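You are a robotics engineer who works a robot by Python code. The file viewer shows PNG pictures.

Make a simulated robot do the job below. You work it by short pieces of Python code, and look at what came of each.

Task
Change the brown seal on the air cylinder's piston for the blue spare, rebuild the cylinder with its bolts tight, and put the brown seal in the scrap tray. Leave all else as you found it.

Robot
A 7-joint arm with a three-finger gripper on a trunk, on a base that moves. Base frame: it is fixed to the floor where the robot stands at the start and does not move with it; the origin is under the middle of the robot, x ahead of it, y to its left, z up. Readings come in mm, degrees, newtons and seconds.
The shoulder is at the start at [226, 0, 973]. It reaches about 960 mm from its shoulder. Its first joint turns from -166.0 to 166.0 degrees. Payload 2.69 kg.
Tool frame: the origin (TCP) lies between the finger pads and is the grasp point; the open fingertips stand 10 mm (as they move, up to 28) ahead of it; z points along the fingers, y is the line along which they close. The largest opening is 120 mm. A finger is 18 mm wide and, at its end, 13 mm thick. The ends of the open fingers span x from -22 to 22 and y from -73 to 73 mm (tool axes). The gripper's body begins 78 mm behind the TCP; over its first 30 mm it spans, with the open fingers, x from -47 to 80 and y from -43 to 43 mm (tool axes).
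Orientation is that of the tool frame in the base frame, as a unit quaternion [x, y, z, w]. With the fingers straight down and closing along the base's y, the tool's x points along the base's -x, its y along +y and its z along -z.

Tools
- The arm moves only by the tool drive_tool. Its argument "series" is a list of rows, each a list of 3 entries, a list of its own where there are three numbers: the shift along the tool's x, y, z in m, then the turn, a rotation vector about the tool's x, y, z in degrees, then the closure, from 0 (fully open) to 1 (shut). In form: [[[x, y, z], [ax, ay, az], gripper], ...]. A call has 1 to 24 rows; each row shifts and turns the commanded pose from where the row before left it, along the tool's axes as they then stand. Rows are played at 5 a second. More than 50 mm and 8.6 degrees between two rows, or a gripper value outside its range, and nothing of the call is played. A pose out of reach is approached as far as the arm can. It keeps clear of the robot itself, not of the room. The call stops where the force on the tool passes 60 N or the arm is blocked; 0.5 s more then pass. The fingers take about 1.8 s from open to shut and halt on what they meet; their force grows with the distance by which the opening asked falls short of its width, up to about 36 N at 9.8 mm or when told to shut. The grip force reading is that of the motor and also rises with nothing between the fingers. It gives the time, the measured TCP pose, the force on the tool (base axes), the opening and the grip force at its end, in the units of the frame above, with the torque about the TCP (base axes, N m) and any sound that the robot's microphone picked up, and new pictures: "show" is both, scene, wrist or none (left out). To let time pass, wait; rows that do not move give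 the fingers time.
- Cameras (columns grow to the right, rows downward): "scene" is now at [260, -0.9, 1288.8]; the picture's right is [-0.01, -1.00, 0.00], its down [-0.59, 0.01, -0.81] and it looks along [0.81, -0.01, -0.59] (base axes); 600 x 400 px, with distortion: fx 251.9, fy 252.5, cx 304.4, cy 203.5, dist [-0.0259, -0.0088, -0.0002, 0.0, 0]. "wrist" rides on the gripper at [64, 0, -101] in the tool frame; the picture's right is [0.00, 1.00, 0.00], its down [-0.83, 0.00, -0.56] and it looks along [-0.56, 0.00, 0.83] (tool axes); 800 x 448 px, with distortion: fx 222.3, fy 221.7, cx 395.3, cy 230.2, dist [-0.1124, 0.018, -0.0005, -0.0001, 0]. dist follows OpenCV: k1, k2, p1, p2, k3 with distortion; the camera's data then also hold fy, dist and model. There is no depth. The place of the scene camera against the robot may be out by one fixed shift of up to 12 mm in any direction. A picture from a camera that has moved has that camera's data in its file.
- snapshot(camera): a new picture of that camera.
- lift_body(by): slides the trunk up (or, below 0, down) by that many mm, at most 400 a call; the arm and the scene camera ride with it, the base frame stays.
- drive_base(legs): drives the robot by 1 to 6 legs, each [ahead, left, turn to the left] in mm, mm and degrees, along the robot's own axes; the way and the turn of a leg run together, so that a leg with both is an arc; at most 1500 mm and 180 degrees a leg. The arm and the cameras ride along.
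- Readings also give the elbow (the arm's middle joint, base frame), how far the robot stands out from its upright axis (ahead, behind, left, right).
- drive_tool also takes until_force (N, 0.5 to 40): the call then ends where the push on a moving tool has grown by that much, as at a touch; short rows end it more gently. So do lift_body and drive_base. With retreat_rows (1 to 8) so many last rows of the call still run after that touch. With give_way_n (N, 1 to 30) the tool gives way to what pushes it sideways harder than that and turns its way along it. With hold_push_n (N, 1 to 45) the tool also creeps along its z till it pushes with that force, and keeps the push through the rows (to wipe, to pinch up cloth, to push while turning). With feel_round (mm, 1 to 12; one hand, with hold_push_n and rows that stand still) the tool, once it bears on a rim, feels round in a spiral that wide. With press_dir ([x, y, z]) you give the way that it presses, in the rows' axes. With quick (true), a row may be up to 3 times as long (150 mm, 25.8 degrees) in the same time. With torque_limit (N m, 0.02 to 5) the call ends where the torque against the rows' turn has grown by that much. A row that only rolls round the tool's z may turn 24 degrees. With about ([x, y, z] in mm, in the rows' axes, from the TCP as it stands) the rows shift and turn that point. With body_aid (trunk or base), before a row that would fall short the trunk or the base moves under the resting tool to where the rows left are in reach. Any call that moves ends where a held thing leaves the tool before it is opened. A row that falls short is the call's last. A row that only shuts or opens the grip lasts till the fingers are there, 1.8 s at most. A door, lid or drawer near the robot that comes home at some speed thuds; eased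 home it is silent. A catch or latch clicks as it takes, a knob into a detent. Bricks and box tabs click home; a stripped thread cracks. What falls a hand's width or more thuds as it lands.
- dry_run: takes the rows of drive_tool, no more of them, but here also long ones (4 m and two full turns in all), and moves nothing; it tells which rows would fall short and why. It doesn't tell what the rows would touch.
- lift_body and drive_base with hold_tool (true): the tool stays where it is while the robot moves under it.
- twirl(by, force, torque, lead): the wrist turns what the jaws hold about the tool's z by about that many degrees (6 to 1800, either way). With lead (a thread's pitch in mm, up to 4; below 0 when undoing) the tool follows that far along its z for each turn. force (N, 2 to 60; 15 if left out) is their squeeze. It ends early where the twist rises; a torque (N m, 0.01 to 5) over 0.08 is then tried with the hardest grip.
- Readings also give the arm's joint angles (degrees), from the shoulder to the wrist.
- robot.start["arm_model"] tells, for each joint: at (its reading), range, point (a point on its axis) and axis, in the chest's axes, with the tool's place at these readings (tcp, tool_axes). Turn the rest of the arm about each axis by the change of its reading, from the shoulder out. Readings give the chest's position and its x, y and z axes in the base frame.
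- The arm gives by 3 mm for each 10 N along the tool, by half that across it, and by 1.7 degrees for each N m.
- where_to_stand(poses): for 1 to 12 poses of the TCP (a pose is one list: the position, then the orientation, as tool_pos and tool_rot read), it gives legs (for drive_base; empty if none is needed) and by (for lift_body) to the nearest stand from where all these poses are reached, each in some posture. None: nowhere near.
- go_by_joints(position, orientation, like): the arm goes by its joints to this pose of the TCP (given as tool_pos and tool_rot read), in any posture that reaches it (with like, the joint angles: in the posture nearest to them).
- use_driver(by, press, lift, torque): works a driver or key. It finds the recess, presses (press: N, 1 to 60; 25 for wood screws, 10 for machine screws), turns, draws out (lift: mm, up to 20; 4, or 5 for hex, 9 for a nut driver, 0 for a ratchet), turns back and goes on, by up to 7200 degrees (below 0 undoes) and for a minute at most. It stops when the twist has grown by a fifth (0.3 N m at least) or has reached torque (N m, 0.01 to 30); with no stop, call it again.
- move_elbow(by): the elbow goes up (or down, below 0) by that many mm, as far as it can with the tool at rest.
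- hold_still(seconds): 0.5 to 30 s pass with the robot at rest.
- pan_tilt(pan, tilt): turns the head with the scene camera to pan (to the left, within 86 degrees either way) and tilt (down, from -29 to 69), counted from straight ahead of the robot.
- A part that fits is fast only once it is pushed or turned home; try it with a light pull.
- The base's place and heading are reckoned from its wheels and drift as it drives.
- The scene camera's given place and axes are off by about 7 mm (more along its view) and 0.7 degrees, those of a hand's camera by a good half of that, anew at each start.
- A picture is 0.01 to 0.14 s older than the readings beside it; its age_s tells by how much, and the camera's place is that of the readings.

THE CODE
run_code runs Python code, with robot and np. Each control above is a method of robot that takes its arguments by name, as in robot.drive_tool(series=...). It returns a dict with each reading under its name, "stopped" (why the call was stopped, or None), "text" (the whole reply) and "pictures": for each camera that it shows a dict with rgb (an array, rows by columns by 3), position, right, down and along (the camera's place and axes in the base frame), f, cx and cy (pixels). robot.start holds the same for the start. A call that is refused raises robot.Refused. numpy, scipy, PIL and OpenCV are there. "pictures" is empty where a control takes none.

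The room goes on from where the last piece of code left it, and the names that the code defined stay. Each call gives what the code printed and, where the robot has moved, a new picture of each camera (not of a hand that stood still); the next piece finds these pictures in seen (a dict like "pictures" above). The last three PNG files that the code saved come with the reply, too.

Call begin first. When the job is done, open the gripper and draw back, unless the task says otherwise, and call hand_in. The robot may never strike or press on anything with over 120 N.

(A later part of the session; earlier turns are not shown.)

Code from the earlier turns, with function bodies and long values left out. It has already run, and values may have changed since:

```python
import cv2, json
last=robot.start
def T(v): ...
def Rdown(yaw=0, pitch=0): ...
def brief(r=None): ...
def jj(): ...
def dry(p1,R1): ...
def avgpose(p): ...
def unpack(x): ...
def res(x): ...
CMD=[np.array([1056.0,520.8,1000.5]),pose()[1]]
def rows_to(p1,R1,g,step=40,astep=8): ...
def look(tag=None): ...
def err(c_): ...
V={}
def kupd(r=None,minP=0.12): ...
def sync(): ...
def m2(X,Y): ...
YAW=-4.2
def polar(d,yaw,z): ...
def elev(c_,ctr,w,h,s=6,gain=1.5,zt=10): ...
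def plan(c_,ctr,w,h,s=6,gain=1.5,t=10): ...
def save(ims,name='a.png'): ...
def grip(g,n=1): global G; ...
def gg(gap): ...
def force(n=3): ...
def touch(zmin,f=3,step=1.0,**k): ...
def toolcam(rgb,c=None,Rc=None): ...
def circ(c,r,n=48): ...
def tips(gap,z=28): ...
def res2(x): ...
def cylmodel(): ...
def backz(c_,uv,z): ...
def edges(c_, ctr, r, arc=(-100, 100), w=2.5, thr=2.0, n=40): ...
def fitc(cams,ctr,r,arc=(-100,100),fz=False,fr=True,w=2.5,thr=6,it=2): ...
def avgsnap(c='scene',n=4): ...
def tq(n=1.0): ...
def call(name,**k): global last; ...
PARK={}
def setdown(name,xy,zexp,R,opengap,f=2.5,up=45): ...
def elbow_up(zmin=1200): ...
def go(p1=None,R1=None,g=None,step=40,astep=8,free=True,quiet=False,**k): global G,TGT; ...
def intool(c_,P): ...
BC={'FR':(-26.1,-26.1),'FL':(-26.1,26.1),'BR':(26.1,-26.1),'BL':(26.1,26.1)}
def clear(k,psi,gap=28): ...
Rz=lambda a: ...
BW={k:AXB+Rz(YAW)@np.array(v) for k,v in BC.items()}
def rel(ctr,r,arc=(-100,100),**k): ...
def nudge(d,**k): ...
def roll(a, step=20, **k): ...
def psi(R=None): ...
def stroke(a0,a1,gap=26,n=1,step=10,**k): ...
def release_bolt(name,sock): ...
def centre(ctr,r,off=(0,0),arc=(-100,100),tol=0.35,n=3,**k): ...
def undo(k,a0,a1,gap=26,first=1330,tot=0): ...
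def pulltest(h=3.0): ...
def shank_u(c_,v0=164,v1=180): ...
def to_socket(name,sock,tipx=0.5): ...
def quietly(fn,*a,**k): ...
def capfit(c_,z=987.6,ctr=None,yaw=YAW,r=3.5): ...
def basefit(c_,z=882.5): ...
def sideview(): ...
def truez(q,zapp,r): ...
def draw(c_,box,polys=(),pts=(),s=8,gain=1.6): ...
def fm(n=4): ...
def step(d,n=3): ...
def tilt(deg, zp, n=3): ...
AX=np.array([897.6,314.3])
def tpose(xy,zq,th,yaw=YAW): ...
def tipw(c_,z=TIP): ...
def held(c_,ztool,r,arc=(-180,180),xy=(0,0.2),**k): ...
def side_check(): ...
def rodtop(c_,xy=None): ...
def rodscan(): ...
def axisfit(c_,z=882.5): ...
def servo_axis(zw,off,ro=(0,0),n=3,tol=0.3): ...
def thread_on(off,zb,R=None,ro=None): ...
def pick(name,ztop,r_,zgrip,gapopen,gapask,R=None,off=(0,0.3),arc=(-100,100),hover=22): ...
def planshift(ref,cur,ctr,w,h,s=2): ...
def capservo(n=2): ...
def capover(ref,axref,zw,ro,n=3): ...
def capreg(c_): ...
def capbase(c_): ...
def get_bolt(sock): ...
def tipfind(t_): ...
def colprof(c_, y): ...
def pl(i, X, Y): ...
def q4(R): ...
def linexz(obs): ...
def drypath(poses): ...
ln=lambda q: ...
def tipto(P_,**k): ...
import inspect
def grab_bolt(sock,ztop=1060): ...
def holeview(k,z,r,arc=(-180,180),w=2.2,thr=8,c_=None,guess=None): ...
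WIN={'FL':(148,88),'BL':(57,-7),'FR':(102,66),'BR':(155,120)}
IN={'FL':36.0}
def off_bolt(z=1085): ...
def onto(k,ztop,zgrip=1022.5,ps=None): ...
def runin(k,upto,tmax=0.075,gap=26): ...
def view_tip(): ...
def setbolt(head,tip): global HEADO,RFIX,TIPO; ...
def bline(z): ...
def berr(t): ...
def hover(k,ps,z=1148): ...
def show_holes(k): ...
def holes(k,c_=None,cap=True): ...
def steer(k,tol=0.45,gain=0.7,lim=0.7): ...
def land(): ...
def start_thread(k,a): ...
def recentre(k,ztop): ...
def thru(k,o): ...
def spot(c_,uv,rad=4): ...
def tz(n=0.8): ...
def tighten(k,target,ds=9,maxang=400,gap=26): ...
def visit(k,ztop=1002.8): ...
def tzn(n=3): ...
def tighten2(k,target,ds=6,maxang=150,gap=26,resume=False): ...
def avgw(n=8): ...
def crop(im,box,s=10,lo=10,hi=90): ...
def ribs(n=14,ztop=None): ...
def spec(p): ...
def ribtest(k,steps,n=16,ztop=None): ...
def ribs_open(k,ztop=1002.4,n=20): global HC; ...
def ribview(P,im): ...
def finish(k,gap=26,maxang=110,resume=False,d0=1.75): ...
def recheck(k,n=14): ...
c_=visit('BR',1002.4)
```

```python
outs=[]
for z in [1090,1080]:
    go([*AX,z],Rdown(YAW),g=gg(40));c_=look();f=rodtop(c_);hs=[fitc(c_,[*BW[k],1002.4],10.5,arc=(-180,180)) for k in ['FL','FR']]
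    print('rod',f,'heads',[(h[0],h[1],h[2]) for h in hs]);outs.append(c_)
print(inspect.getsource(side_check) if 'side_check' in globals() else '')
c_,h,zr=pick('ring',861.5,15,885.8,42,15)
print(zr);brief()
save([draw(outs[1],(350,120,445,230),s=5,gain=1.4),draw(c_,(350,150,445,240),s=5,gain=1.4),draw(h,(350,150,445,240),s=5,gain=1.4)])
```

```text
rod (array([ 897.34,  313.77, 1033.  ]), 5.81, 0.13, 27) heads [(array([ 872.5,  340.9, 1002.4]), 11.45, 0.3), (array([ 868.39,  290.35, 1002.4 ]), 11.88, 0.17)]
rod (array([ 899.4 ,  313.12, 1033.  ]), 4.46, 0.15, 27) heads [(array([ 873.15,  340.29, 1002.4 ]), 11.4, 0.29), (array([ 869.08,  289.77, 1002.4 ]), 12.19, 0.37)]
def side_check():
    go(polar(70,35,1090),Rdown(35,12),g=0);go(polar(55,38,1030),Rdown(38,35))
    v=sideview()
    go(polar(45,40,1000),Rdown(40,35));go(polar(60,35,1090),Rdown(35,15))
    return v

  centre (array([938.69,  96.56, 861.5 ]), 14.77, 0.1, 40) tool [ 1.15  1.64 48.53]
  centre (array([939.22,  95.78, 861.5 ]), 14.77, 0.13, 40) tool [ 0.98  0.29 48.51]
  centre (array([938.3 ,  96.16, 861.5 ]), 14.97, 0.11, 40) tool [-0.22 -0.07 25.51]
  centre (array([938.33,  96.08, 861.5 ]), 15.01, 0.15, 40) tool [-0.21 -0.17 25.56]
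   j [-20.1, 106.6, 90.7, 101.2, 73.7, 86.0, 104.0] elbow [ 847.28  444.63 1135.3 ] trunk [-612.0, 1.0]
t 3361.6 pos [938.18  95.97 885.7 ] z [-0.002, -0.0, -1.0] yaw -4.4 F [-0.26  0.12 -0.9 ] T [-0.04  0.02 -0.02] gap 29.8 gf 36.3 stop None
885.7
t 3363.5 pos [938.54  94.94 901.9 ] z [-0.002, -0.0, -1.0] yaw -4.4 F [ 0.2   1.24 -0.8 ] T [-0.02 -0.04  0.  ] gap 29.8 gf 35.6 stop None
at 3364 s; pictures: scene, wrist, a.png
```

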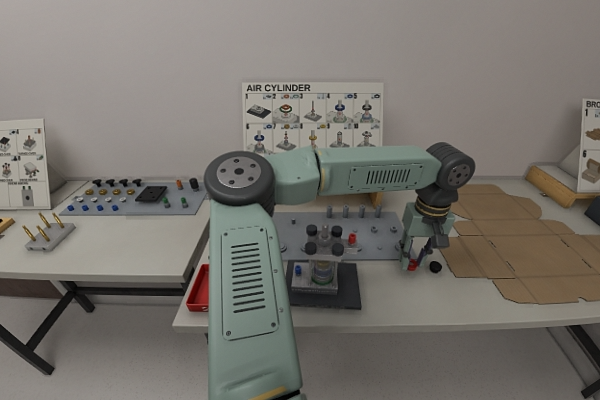

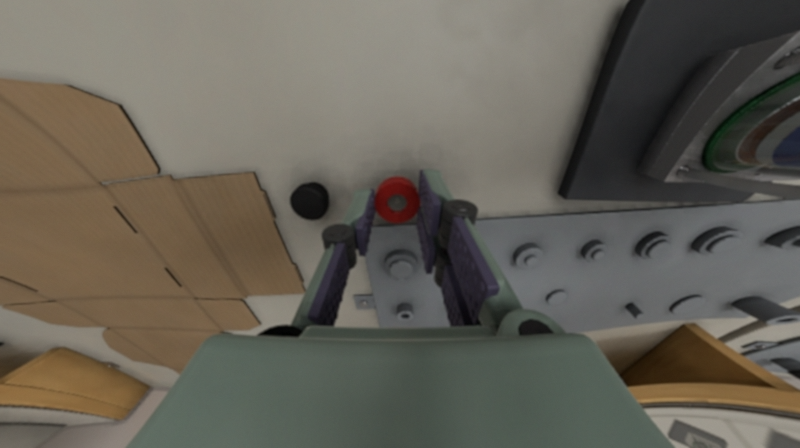

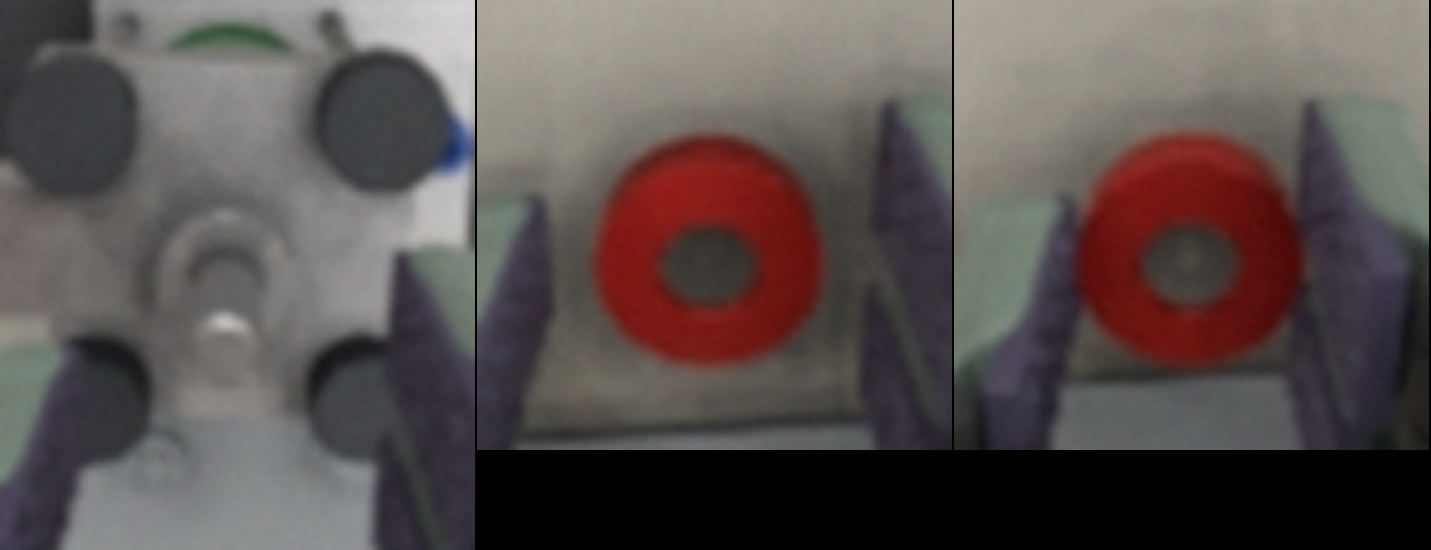

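```python
print('outer',held(h,24.3,15,arc=(-70,70)),'inner',held(h,24.3,6.7,arc=(-180,180)))
def headaxis(c_,ks=('FL','FR'),arc=(-110,110)):
    est=[];raw=[]
    for k in ks:
        f=fitc(c_,[*BW[k],1002.4],10.55,arc=arc,fr=False,it=3);raw.append((f[0][:2],f[2],f[3]));est.append(f[0][:2]-Rz(YAW)@np.array(BC[k]))
    return np.mean(est,0),raw
for c in outs:
    a,raw=headaxis(c);b,raw2=headaxis(c,('BL','BR'),arc=(-60,60));fb=fitc(c,[*a,1033.5],5.6,arc=(-180,180),w=1.6,thr=3)
    print(a,raw,'back',b,raw2,'rod',fb)
R=Rdown(YAW)
go([CMD[0][0],CMD[0][1],1000],R);go([930,130,1095],R);go([*AX,1095],R);elbow_up(1200);go([*AX,1080],R,step=5,until_force=2.5)
c_=look();a,raw=headaxis(c_);print(a,raw,intool(c_,[*a,1034.5]));jj()
a0,_=headaxis(outs[1])
save([draw(outs[1],(350,120,445,230),polys=[circ([*a0,1034.5],5.3)]+[circ([*(a0+Rz(YAW)@np.array(BC[k])),1002.4],10.5) for k in BC],s=7,gain=1.4),draw(c_,(350,120,445,230),polys=[circ([*a,1034.5],5.3)]+[circ([*r_[0],1002.4],10.5) for r_ in raw],s=7,gain=1.4)])
```

```text
outer ((array([938.88,  96.5 , 877.65]), 14.06, 0.14, 40), array([-0.39,  0.39, 24.3 ])) inner ((array([937.56,  96.68, 877.65]), 6.08, 0.13, 40), array([ 0.94,  0.45, 24.3 ]))
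[897.81 314.14] [(array([873.56, 341.44]), 0.18, 40), (array([869.99, 290.68]), 0.19, 35)] back [896.42 313.54] [(array([924.4 , 337.73]), 0.1, 24), (array([920.49, 285.52]), 0.28, 27)] rod (array([ 897.14,  313.68, 1033.5 ]), 5.73, 0.26, 38)
[898.7  313.76] [(array([874.32, 341.19]), 0.31, 40), (array([871.02, 290.15]), 0.12, 35)] back [897.44 312.59] [(array([925.07, 337.03]), 0.1, 20), (array([921.87, 284.32]), 0.2, 26)] rod (array([ 898.96,  313.52, 1033.5 ]), 4.72, 0.19, 39)
[898.84 314.08] [(array([874.58, 341.66]), 0.31, 39), (array([871.04, 290.33]), 0.19, 35)] [-1.89 -0.6  47.06]
   j [-56.2, 115.7, 63.2, 107.9, 56.1, 104.6, 122.1] elbow [ 712.92  604.77 1207.  ] trunk [-612.0, 1.0]
at 3370 s; pictures: scene, wrist, a.png
```

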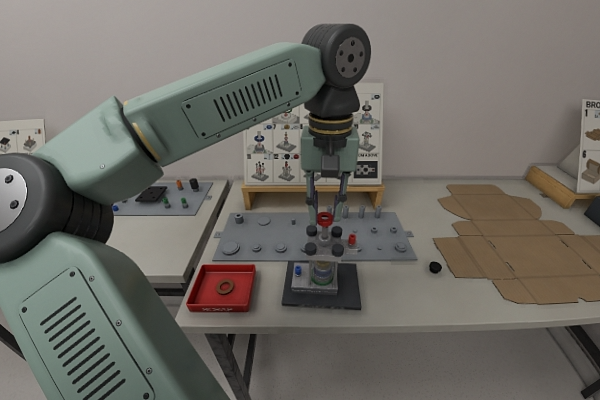

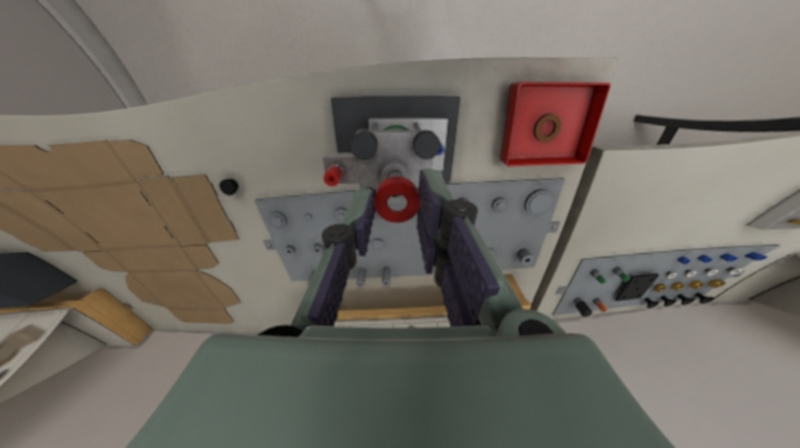

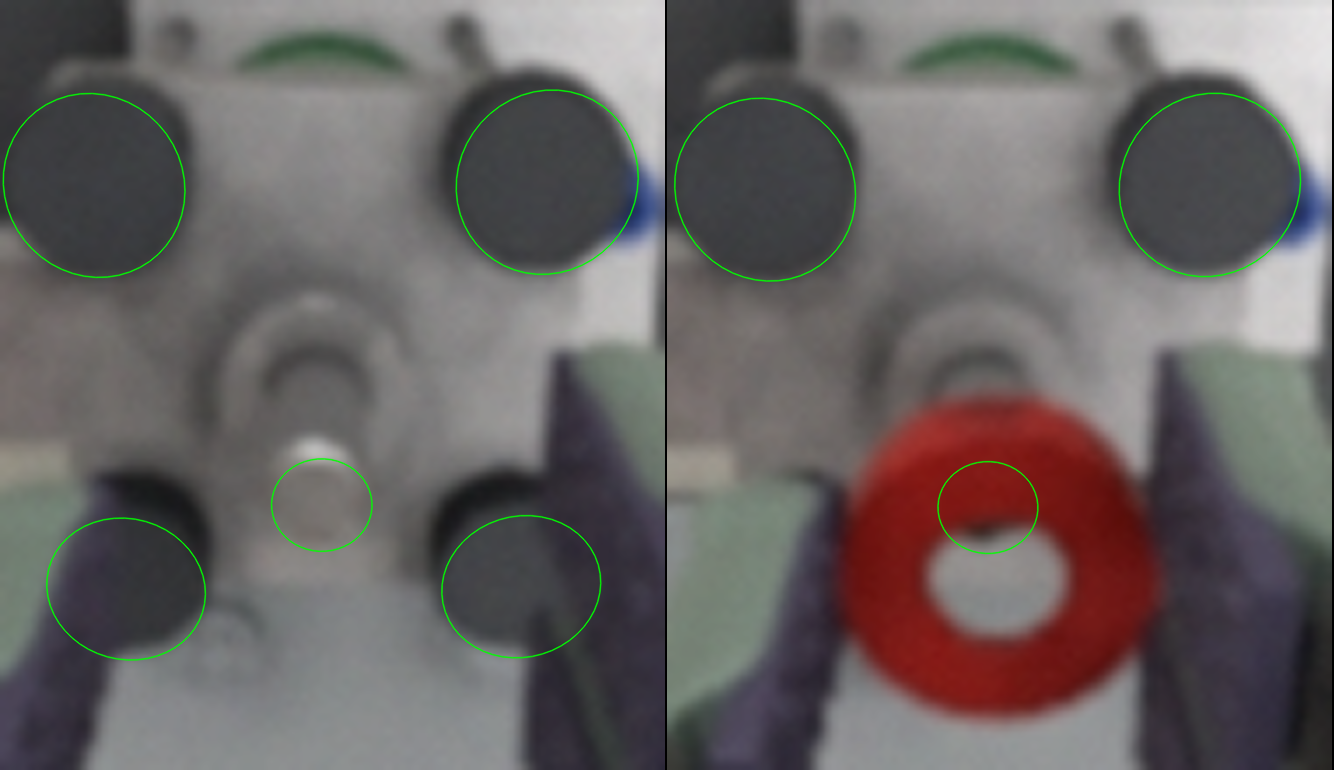

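```python
BIAS=np.array([0.65,0.45])
def servo_heads(off,n=3,tol=0.35,zw=None):
    for i in range(n):
        c_=look();a,raw=headaxis(c_);t=intool(c_,[*(a-BIAS),1034.5 if zw is None else zw]);e=t[:2]-np.array(off);print('  axis',a-BIAS,'tool',t,'e',e)
        if np.linalg.norm(e)<tol or np.linalg.norm(e)>4: break
        nudge((CMD[1]@np.r_[0.9*e,0])[:2])
    return c_
c_=servo_heads((0.2,0.4))
r=nudge([0,0,-14],step=2,until_force=2);brief()
c1=servo_heads((0.2,0.4),n=2)
r=nudge([0,0,-16],step=1,until_force=2);brief();print(fm(3))
c2=look()
save([draw(c,(350,130,445,240),s=6,gain=1.4) for c in (c1,c2)])
```

```text
axis [898.16 313.51] tool [-1.24 -1.17 47.06] e [-1.44 -1.57]
  axis [897.88 313.11] tool [ 0.54  0.13 46.  ] e [ 0.34 -0.27]
  axis [897.82 313.  ] tool [ 0.58  0.02 46.  ] e [ 0.38 -0.38]
t 3374.1 pos [ 897.73  313.24 1068.1 ] z [-0.002, -0.0, -1.0] yaw -4.4 F [-0.16  0.16 -0.8 ] T [ 0.02 -0.   -0.03] gap 29.8 gf 36.2 stop None
  axis [897.81 313.13] tool [ 0.02  0.95 33.09] e [-0.18  0.55]
  axis [897.81 313.1 ] tool [ 0.04  0.9  33.15] e [-0.16  0.5 ]
STOP stopped in row 8: the force on the tool changed by as much as was asked; the commanded pose now lies on the ro
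t 3377.8 pos [ 898.    314.28 1060.6 ] z [-0.002, -0.0, -1.0] yaw -4.4 F [0.34 0.23 0.5 ] T [ 0.02 -0.03 -0.01] gap 29.8 gf 35.6 stop stopped in row 8: the force on the tool changed by as much as was asked; the commanded pose now lies on the row's line, as far along as the tool got
(array([-0.52, -0.93,  0.  ]), array([-0.01, -0.03, -0.01]))
at 3379 s; pictures: scene, wrist, a.png
```

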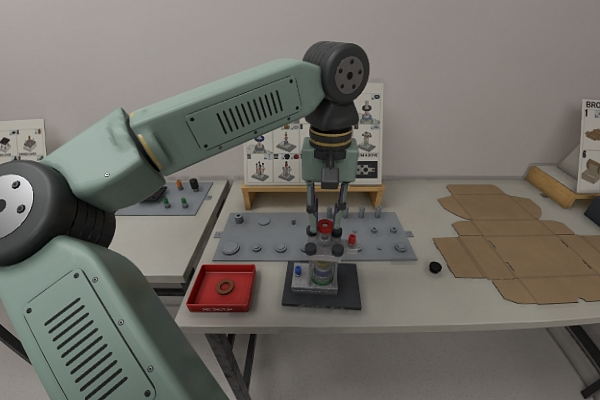

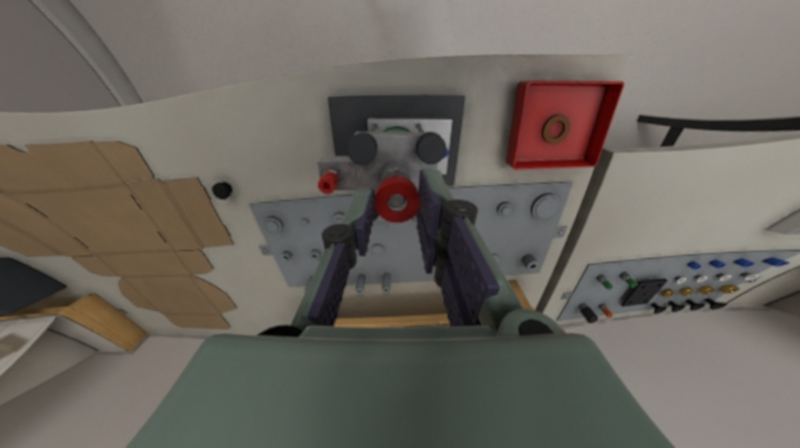

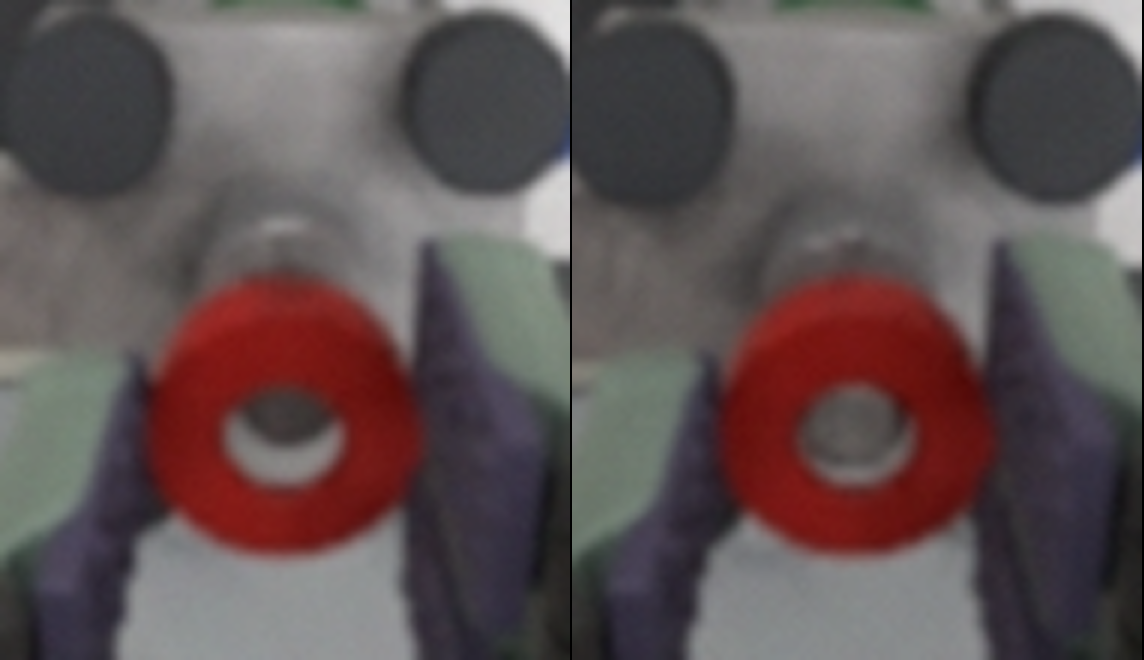

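```python
step([-0.3,-0.4,0],1)
def ease_down(zend,ds=1.0,fstop=3.0,show=True):
    out=[]
    while CMD[0][2]>zend+0.1:
        F,M,p=step([0,0,-min(ds,CMD[0][2]-zend)],2);out.append((round(float(CMD[0][2]),1),float(p[2]),np.round(F,1).tolist()))
        if F[2]>fstop or np.linalg.norm(F)>7: break
        if np.linalg.norm(F[:2])>1.8: step(np.r_[np.clip(0.2*F[:2],-0.5,0.5),0],1)
    if show:
        for o in out: print(o)
    return out
out=ease_down(1052)
c1=look()
if out[-1][2][2]<3:
    r=nudge([0,0,1044-CMD[0][2]],step=1.5,until_force=2.5);brief()
c2=servo_heads((0.2,0.4),n=1,zw=1003,tol=0.7)
save([draw(c,(350,130,445,240),s=6,gain=1.4) for c in (c1,c2)])
```

```text
(1059.6, 1060.3, [-1.2, -0.8, 1.5])
(1058.6, 1059.4, [-1.1, -0.5, 1.1])
(1057.6, 1058.2, [-0.2, -0.3, -0.3])
(1056.6, 1057.9, [-0.2, 0.2, 0.1])
(1055.6, 1057.1, [0.2, -0.2, 0.0])
(1054.6, 1056.7, [0.4, -0.4, -0.2])
(1053.6, 1054.6, [0.0, 0.0, -0.2])
(1052.6, 1053.6, [-1.1, -0.5, 0.8])
(1052.0, 1051.8, [0.1, -0.6, 0.0])
t 3387.9 pos [ 897.79  313.36 1044.8 ] z [-0.002, -0.0, -1.0] yaw -4.4 F [0.24 0.51 0.1 ] T [0.01 0.01 0.01] gap 29.8 gf 36.0 stop None
  axis [897.19 313.35] tool [ 0.09 -0.05 42.63] e [-0.11 -0.45]
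at 3388 s; pictures: scene, wrist, a.png
```

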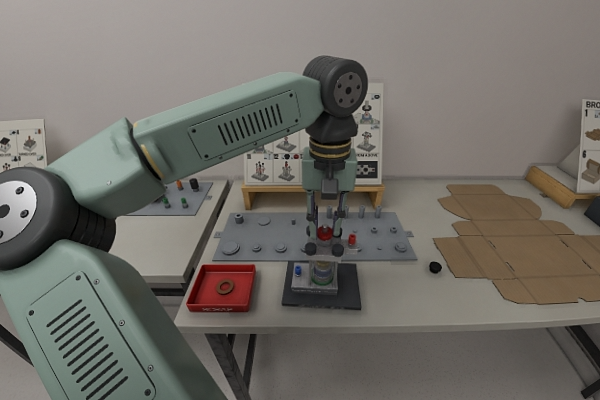

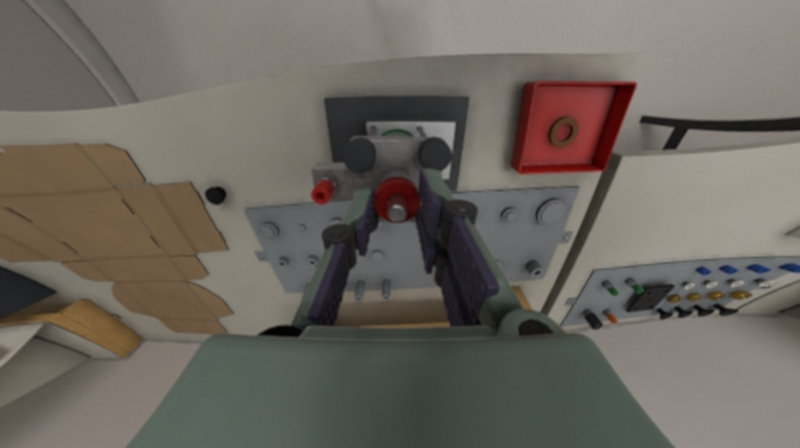

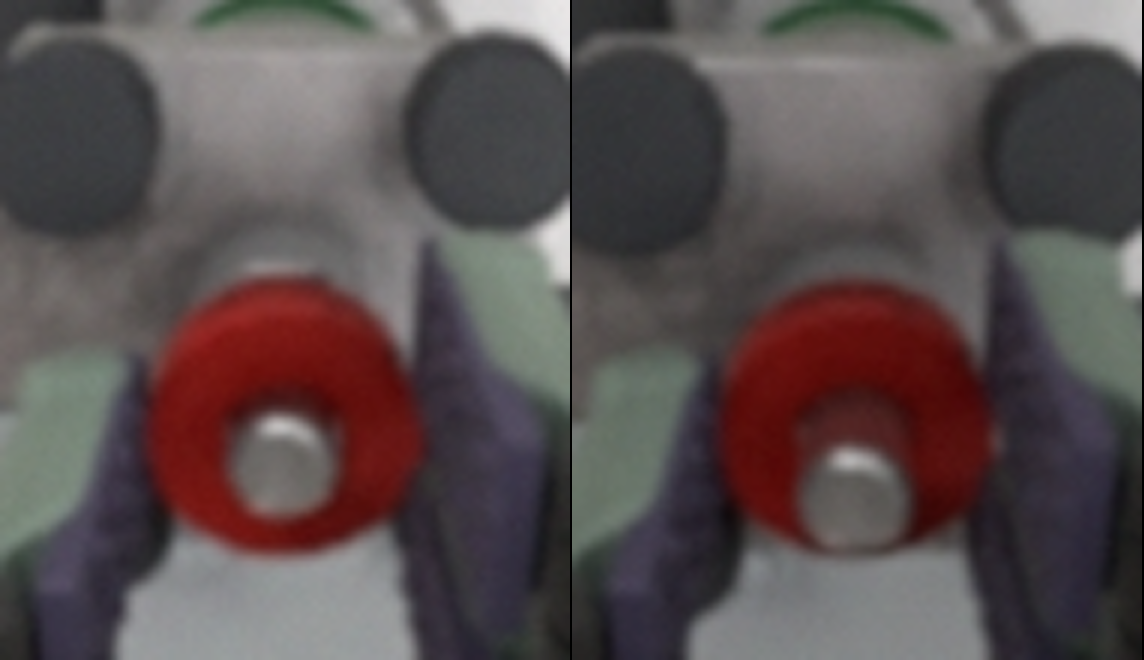

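```python
out=[]
while CMD[0][2]>1027.5:
    F,M,p=step([0,0,-0.7],2);out.append((round(float(CMD[0][2]),1),float(p[2]),np.round(F,1).tolist(),np.round(M,2).tolist()))
    if F[2]>10 or np.linalg.norm(F[:2])>7: break
    if np.linalg.norm(F[:2])>2: step(np.r_[np.clip(0.2*F[:2],-0.5,0.5),0],1)
for o in out: print(o)
c1=look();print(c1['tp'],last['finger_gap'])
q=avgsnap('scene',4)
save([draw(c1,(350,130,445,240),s=6,gain=1.4),cv2.resize(np.clip(q['rgb'][210:275,295:360]*1.3,0,255).astype(np.uint8),None,fx=10,fy=10,interpolation=cv2.INTER_CUBIC)])
```

```text
>> heard: snap
(1043.3, 1044.5, [0.1, -0.6, -0.5], [-0.02, 0.0, -0.01])
(1042.6, 1044.6, [-0.4, 0.4, -0.1], [0.0, 0.02, 0.02])
(1041.9, 1044.6, [-0.9, 0.1, -0.6], [0.04, -0.01, 0.0])
(1041.2, 1042.7, [-0.1, -0.3, -0.1], [0.01, -0.02, -0.01])
(1040.5, 1040.7, [-0.3, -0.4, 0.6], [-0.03, -0.01, 0.0])
(1039.8, 1040.8, [-0.6, -0.6, 0.4], [-0.03, -0.02, 0.03])
(1039.1, 1041.6, [-0.2, -0.4, 0.6], [-0.01, 0.02, -0.01])
(1038.4, 1041.4, [-2.3, 0.5, 1.8], [-0.03, 0.11, -0.01])
(1037.7, 1038.2, [-0.2, -0.4, -0.1], [0.03, -0.01, -0.02])
(1037.0, 1037.6, [0.4, 0.4, -0.7], [-0.0, 0.01, 0.03])
(1036.3, 1037.6, [0.5, -0.2, 0.5], [0.04, 0.03, -0.03])
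(1035.6, 1038.7, [0.0, -0.1, 0.2], [0.0, -0.01, 0.0])
(1034.9, 1038.7, [-0.0, -0.5, -0.4], [-0.01, 0.01, 0.0])
(1034.2, 1036.3, [-2.8, 0.4, 0.6], [0.01, 0.09, 0.04])
(1033.5, 1035.1, [0.4, -0.2, -0.6], [0.01, -0.02, -0.02])
(1032.8, 1035.0, [0.3, -0.3, -0.3], [0.02, 0.03, 0.0])
(1032.1, 1034.1, [0.1, 0.9, 0.1], [-0.02, 0.05, 0.01])
(1031.4, 1034.1, [0.5, 0.1, 3.3], [0.09, -0.01, -0.07])
(1030.7, 1034.1, [0.0, 0.2, 3.1], [0.08, -0.06, -0.03])
(1030.0, 1034.1, [0.2, -0.5, 4.0], [0.1, 0.01, -0.04])
(1029.3, 1034.1, [-2.1, 0.9, 7.2], [0.11, 0.02, -0.01])
(1028.6, 1034.1, [-0.0, -2.6, 7.5], [0.08, -0.01, -0.08])
(1027.9, 1034.1, [0.9, -0.2, 10.3], [0.1, -0.04, -0.03])
[ 895.86  313.11 1034.39] 29.8
at 3407 s; pictures: scene, wrist, a.png
```

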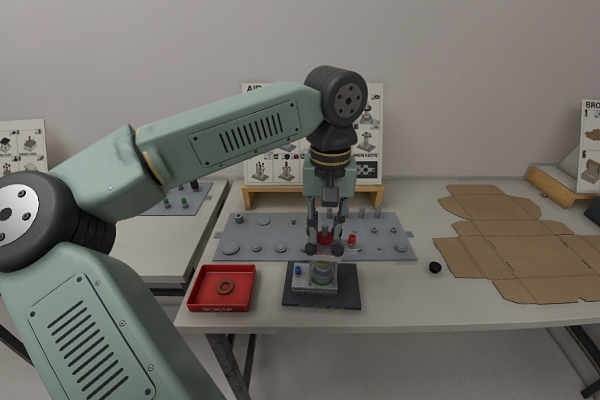

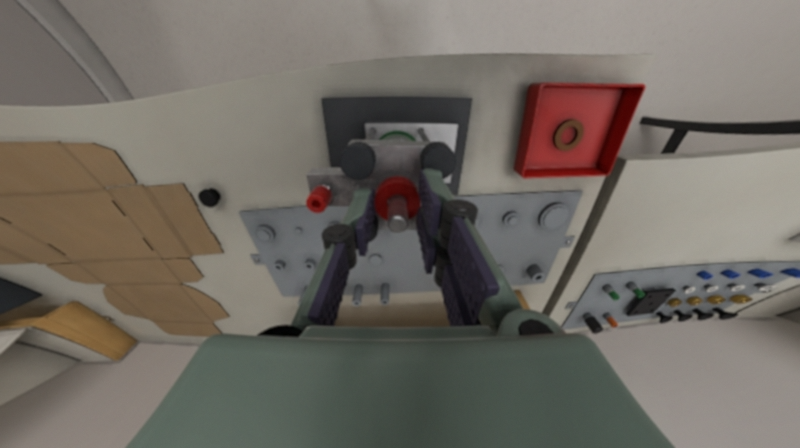

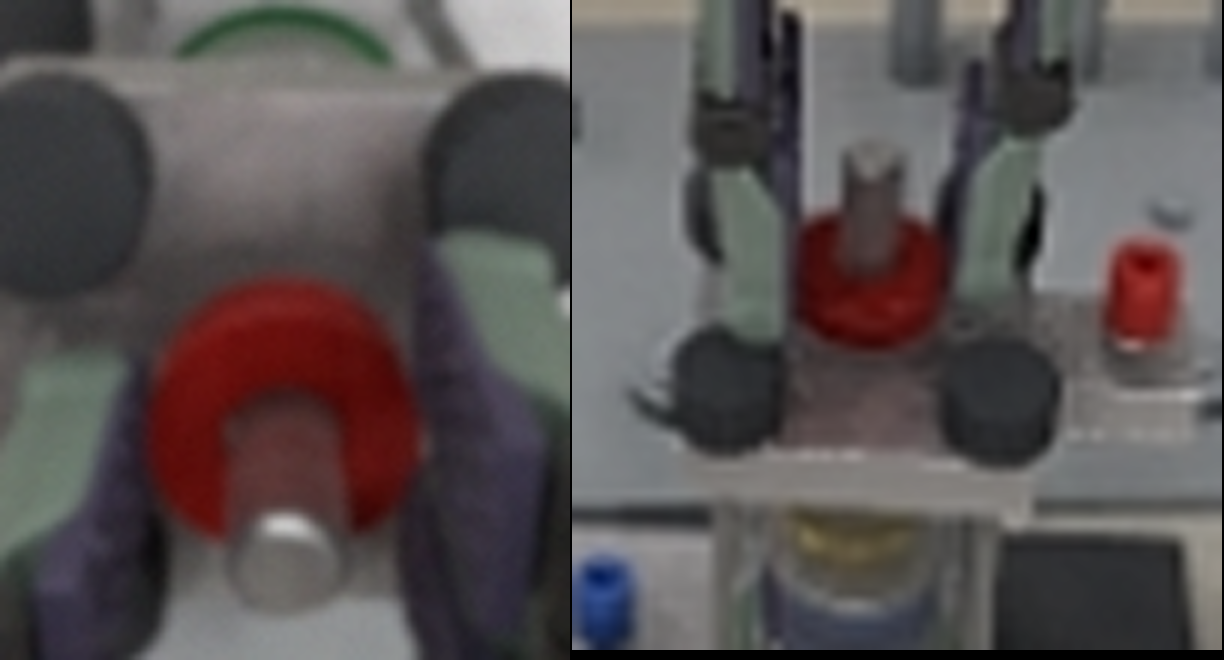

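```python
print(step([0,0,3.8],2))
for i in range(5):
    F,M,p=step([0,0,0.5],3);print(F,p)
    if F[2]<-2.3: break
print(step([0,0,-(i+1)*0.5-0.3],2))
grip(gg(33));grip(gg(38),2);o=look();f=fitc(o,[*AX,1008.3],15,arc=(-100,100));print(f,intool(o,f[0]))
r=nudge([0,0,1090-CMD[0][2]],step=6,until_force=3);brief();c2=look()
save([draw(o,(350,130,445,240),polys=[circ(f[0],f[1])],s=6,gain=1.4),draw(c2,(350,120,445,230),s=6,gain=1.4)])
```

```text
(array([-0.07,  0.5 ,  2.8 ]), array([ 0.04, -0.06, -0.03]), array([ 896.15,  313.52, 1034.1 ]))
[ 0.14 -0.69 -0.1 ] [ 896.24  313.56 1034.1 ]
[ 0.35 -0.09 -0.3 ] [ 896.24  313.56 1034.1 ]
[-0.7   0.18 -3.8 ] [ 896.27  313.46 1034.1 ]
(array([0.63, 0.01, 2.4 ]), array([ 0.08, -0.01,  0.  ]), array([ 896.24,  313.56, 1034.1 ]))
(array([ 897.17,  313.78, 1008.3 ]), 14.93, 0.14, 33) [ 0.08  0.41 24.08]
t 3415.9 pos [ 896.13  312.67 1092.1 ] z [0.004, 0.001, -1.0] yaw -3.9 F [0.53 0.29 0.2 ] T [-0.01 -0.04  0.01] gap 37.4 gf 0.1 stop None
at 3416 s; pictures: scene, wrist, a.png
```

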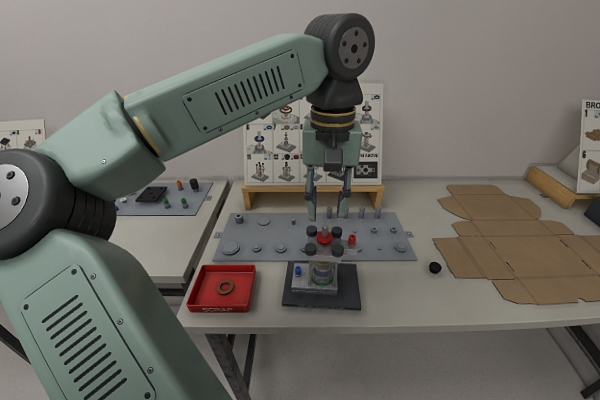

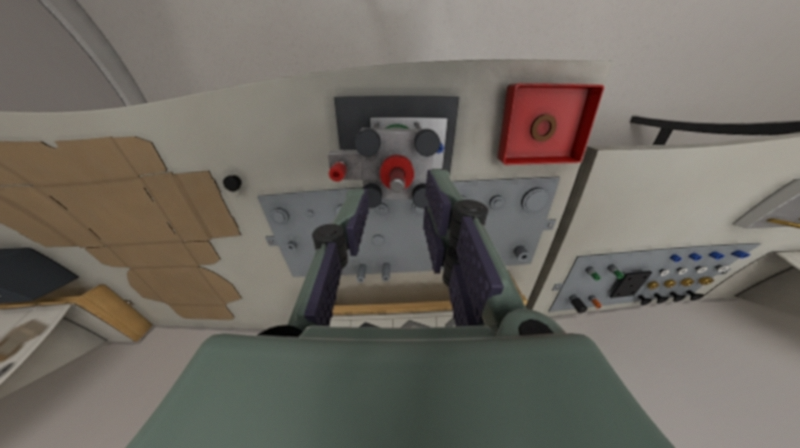

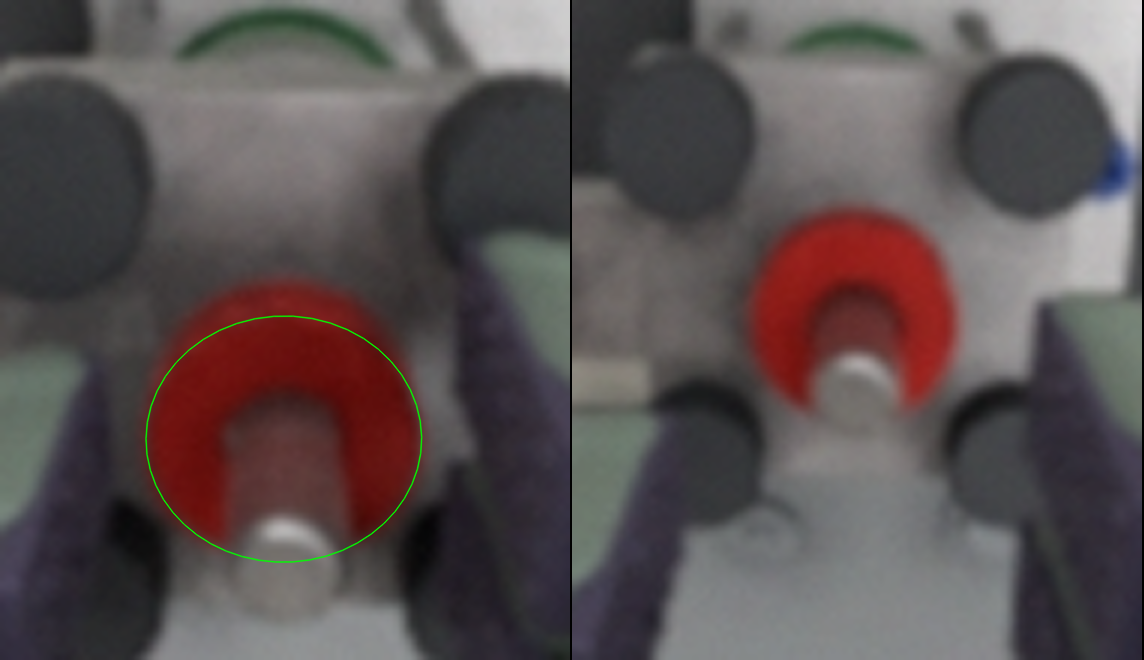

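```python
cal=[]
for z in [1078,1068]:
    go([*AX,z],Rdown(YAW),step=8);c=look();a,raw=headaxis(c);fr_=fitc(c,[*a,1008.3],15,arc=[(-115,-45),(45,115)],fr=False);fb=fitc(c,[*(a-BIAS),1033.7],6.0,arc=(-115,115),w=1.6,thr=3,fr=False)
    print('heads',a-BIAS,'ring',fr_,'rod',fb);cal.append(draw(c,(365,145,430,220),polys=[circ([*(a-BIAS),1033.7],6),circ([*(a-BIAS),1008.3],15)],s=8,gain=1.4))
go([*AX,1090])
c_,h,zk=pick('knob',866,13.4,881.5,40,12)
print(zk);brief();print('held',held(h,15.5,13.4,arc=(-70,70)),held(h,15.5,13.4,arc=(-70,70),fr=False))
save(cal+[draw(h,(365,165,430,240),s=6,gain=1.8)])
```

```text
heads [897.68 313.73] ring (array([ 896.94,  313.59, 1008.3 ]), 15.0, 0.14, 80) rod (array([ 896.66,  313.67, 1033.7 ]), 6.0, 0.28, 39)
heads [898.13 313.79] ring (array([ 897.57,  313.56, 1008.3 ]), 15.0, 0.14, 80) rod (array([ 897.45,  313.69, 1033.7 ]), 6.0, 0.25, 38)
  centre (array([939.91,  30.97, 866.  ]), 13.48, 0.1, 40) tool [-0.05  1.15 39.24]
  centre (array([940.36,  31.78, 866.  ]), 13.36, 0.13, 40) tool [ 0.2   0.17 38.56]
  centre (array([940.49,  31.45, 866.  ]), 13.38, 0.07, 40) tool [ 0.63  0.28 16.06]
  centre (array([940.52,  31.48, 866.  ]), 13.41, 0.07, 40) tool [ 0.66  0.28 16.12]
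   j [-9.5, 108.5, 95.8, 93.1, 71.7, 83.5, 102.8] elbow [ 853.56  382.57 1146.8 ] trunk [-612.0, 1.0]
t 3431.9 pos [939.6   29.33 882.4 ] z [0.0, 0.0, -1.0] yaw -4.4 F [-0.3   0.85  1.  ] T [0.02 0.01 0.  ] gap 26.7 gf 35.8 stop None
882.4
t 3433.8 pos [938.84  29.38 897.7 ] z [0.0, 0.0, -1.0] yaw -4.4 F [0.47 0.17 0.3 ] T [ 0.01  0.   -0.02] gap 26.7 gf 35.9 stop None
held ((array([938.68,  31.04, 881.97]), 13.35, 0.13, 40), array([-0.02,  0.26, 15.5 ])) ((array([938.63,  31.06, 881.97]), 13.4, 0.13, 40), array([ 0.03,  0.28, 15.5 ]))
at 3434 s; pictures: scene, wrist, a.png
```

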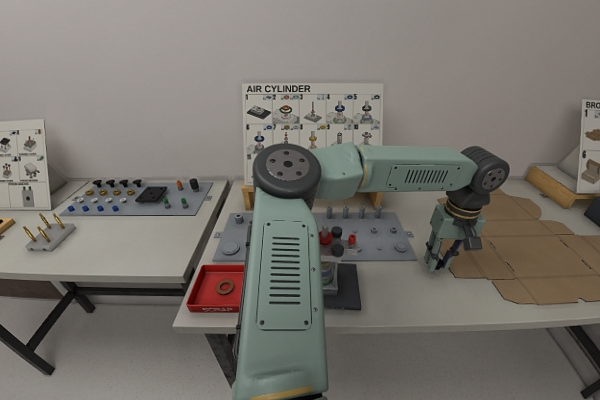

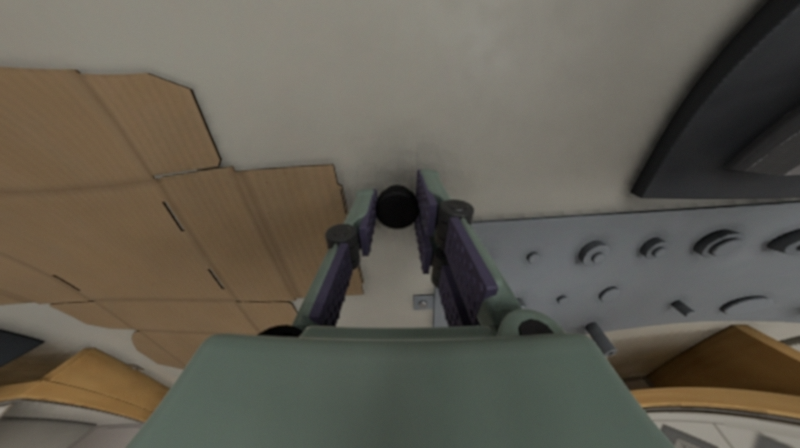

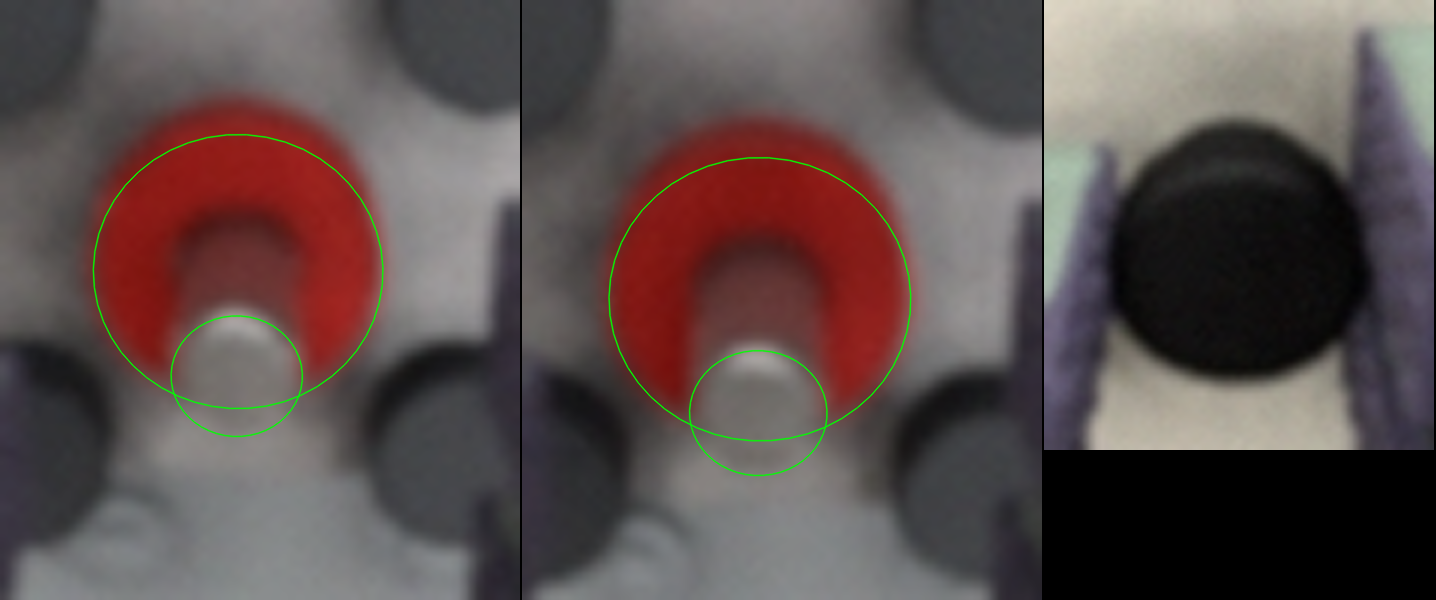

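```python
BIAS=np.array([1.25,0.55]);R=Rdown(YAW)
go([CMD[0][0],CMD[0][1],1000],R);go([930,100,1095],R);go([*AX,1095],R);elbow_up(1200);go([*AX,1074],R,step=4,until_force=2.5)
c_=servo_heads((-0.1,0.3),n=4);jj()
print('held',held(c_,15.8,13.4,arc=(-70,70),fr=False)[1])
out=[]
while CMD[0][2]>1060:
    F,M,p=step([0,0,-0.8],2);out.append((round(float(CMD[0][2]),1),float(p[2]),np.round(F,1).tolist(),np.round(M,2).tolist()))
    if F[2]>2.5 or np.linalg.norm(F[:2])>6: break
    if np.linalg.norm(F[:2])>1.8: step(np.r_[np.clip(0.2*F[:2],-0.5,0.5),0],1)
for o in out: print(o)
c1=look();a,raw=headaxis(c1);print(c1['tp'],intool(c1,[*(a-BIAS),1034.5]));q=avgsnap('scene',4)
save([draw(c_,(350,130,445,240),s=5,gain=1.4),draw(c1,(350,130,445,240),s=5,gain=1.4),cv2.resize(np.clip(q['rgb'][200:265,300:350]*1.3,0,255).astype(np.uint8),None,fx=9,fy=9,interpolation=cv2.INTER_CUBIC)])
```

```text
axis [897.34 314.06] tool [ 0.05 -0.57 40.14] e [ 0.15 -0.87]
  axis [897.26 314.09] tool [ 0.14 -0.56 40.19] e [ 0.24 -0.86]
  axis [897.08 313.5 ] tool [ 0.21  0.24 39.76] e [ 0.31 -0.06]
   j [-56.9, 116.9, 64.5, 108.6, 55.6, 102.6, 122.6] elbow [ 707.14  607.6  1211.2 ] trunk [-612.0, 1.0]
held [-0.22  0.39 15.8 ]
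(1073.2, 1073.6, [-0.3, -0.4, -0.5], [0.03, -0.01, 0.0])
(1072.4, 1073.7, [-0.3, 0.3, -0.3], [0.03, 0.04, 0.0])
(1071.6, 1072.2, [0.4, -0.1, 0.7], [-0.05, -0.02, -0.01])
(1070.8, 1070.5, [0.1, -0.7, 0.2], [-0.01, 0.04, -0.04])
(1070.0, 1070.0, [0.0, -0.9, -0.6], [0.0, 0.0, -0.02])
(1069.2, 1069.3, [-0.6, -0.1, -0.7], [-0.01, -0.0, 0.01])
(1068.4, 1068.7, [-0.8, 0.0, -0.3], [0.03, 0.01, 0.01])
(1067.6, 1068.0, [-0.3, 0.4, 0.3], [-0.01, -0.0, 0.01])
(1066.8, 1067.5, [0.2, 0.2, -0.3], [0.03, 0.02, -0.03])
(1066.0, 1066.3, [0.2, -0.2, -0.5], [0.02, -0.0, 0.0])
(1065.2, 1065.7, [-0.5, -0.2, 0.5], [-0.01, -0.01, 0.0])
(1064.4, 1065.6, [0.0, -0.4, 0.7], [-0.01, -0.01, 0.0])
(1063.6, 1063.5, [0.1, -0.4, 0.0], [0.0, 0.0, 0.02])
(1062.8, 1063.6, [-0.5, -0.1, 0.1], [-0.0, 0.01, 0.04])
(1062.0, 1063.6, [0.7, 0.0, -0.5], [-0.03, 0.01, 0.02])
(1061.2, 1060.6, [0.6, 0.2, -0.7], [-0.04, -0.01, 0.0])
(1060.4, 1059.5, [0.1, -0.2, -0.9], [-0.02, 0.0, 0.01])
(1059.6, 1059.5, [0.6, -0.1, -0.9], [0.01, -0.01, -0.04])
[ 897.73  312.73 1059.97] [ 0.29  0.46 25.47]
at 3455 s; pictures: scene, wrist, a.png
```

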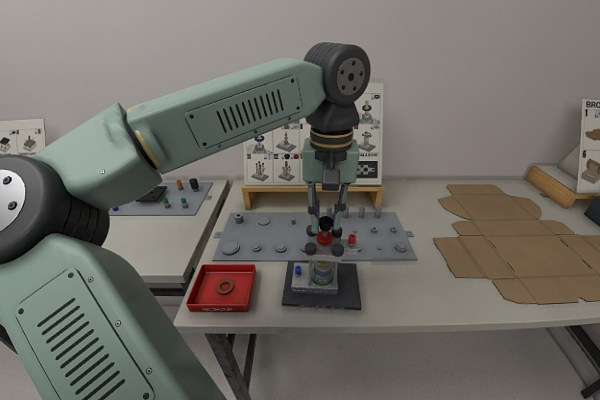

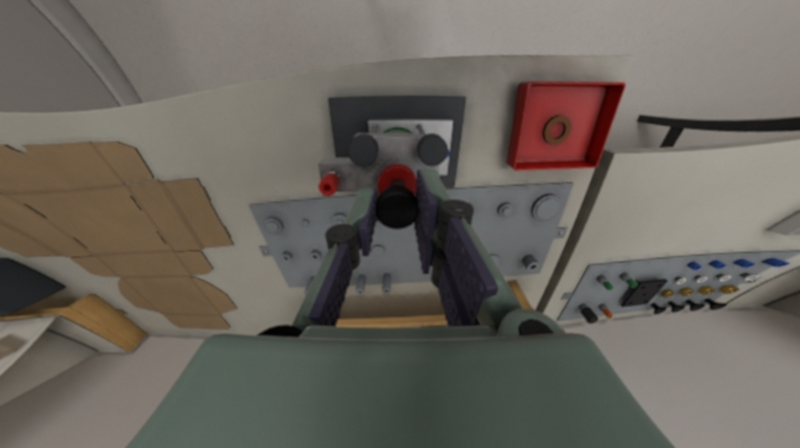

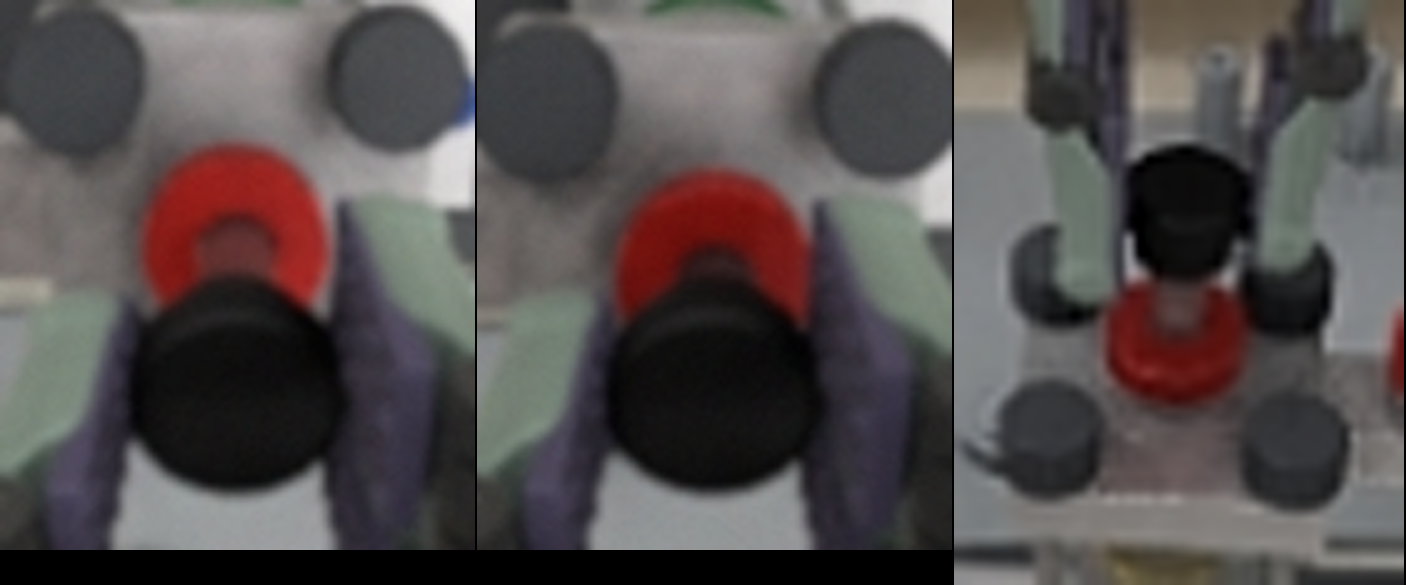

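```python
while CMD[0][2]>1050:
    F,M,p=step([0,0,-0.7],2);print(round(float(CMD[0][2]),1),float(p[2]),np.round(F,1).tolist(),np.round(M,2).tolist())
    if F[2]>10.5 or np.linalg.norm(F[:2])>7: break
    if np.linalg.norm(F[:2])>2: step(np.r_[np.clip(0.2*F[:2],-0.5,0.5),0],1)
c1=look();print(c1['tp'],last['finger_gap'],held(c1,15.8,13.4,arc=(-70,70),fr=False)[1]);q=avgsnap('scene',4)
save([draw(c1,(350,130,445,240),s=5,gain=1.4),cv2.resize(np.clip(q['rgb'][200:265,300:350]*1.3,0,255).astype(np.uint8),None,fx=9,fy=9,interpolation=cv2.INTER_CUBIC)])
```

```text
1058.9 1059.1 [-0.5, 0.5, 0.1] [-0.05, 0.01, 0.0]
1058.2 1057.2 [-0.9, -0.0, -0.1] [-0.04, -0.0, 0.01]
1057.5 1057.3 [0.5, 0.2, 1.1] [0.0, -0.03, -0.02]
1056.8 1056.0 [-0.2, -1.2, -0.3] [0.01, -0.02, 0.01]
  >> heard: snap
1056.1 1055.9 [0.2, 1.1, 2.6] [0.07, -0.02, 0.01]
1055.4 1055.9 [0.1, -0.3, 1.8] [0.01, 0.03, 0.03]
1054.7 1055.9 [-0.2, 0.2, 4.6] [0.02, -0.03, 0.02]
1054.0 1055.9 [-1.4, -0.2, 7.5] [0.04, 0.04, 0.0]
1053.3 1055.8 [0.0, 0.5, 10.2] [0.1, -0.01, -0.03]
1052.6 1055.8 [-0.5, -0.2, 8.7] [0.08, -0.05, -0.02]
1051.9 1056.7 [1.1, -0.0, 11.4] [0.1, -0.03, 0.03]
[ 896.37  312.95 1056.66] 26.7 [-0.22  0.3  15.8 ]
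at 3463 s; pictures: scene, wrist, a.png
```

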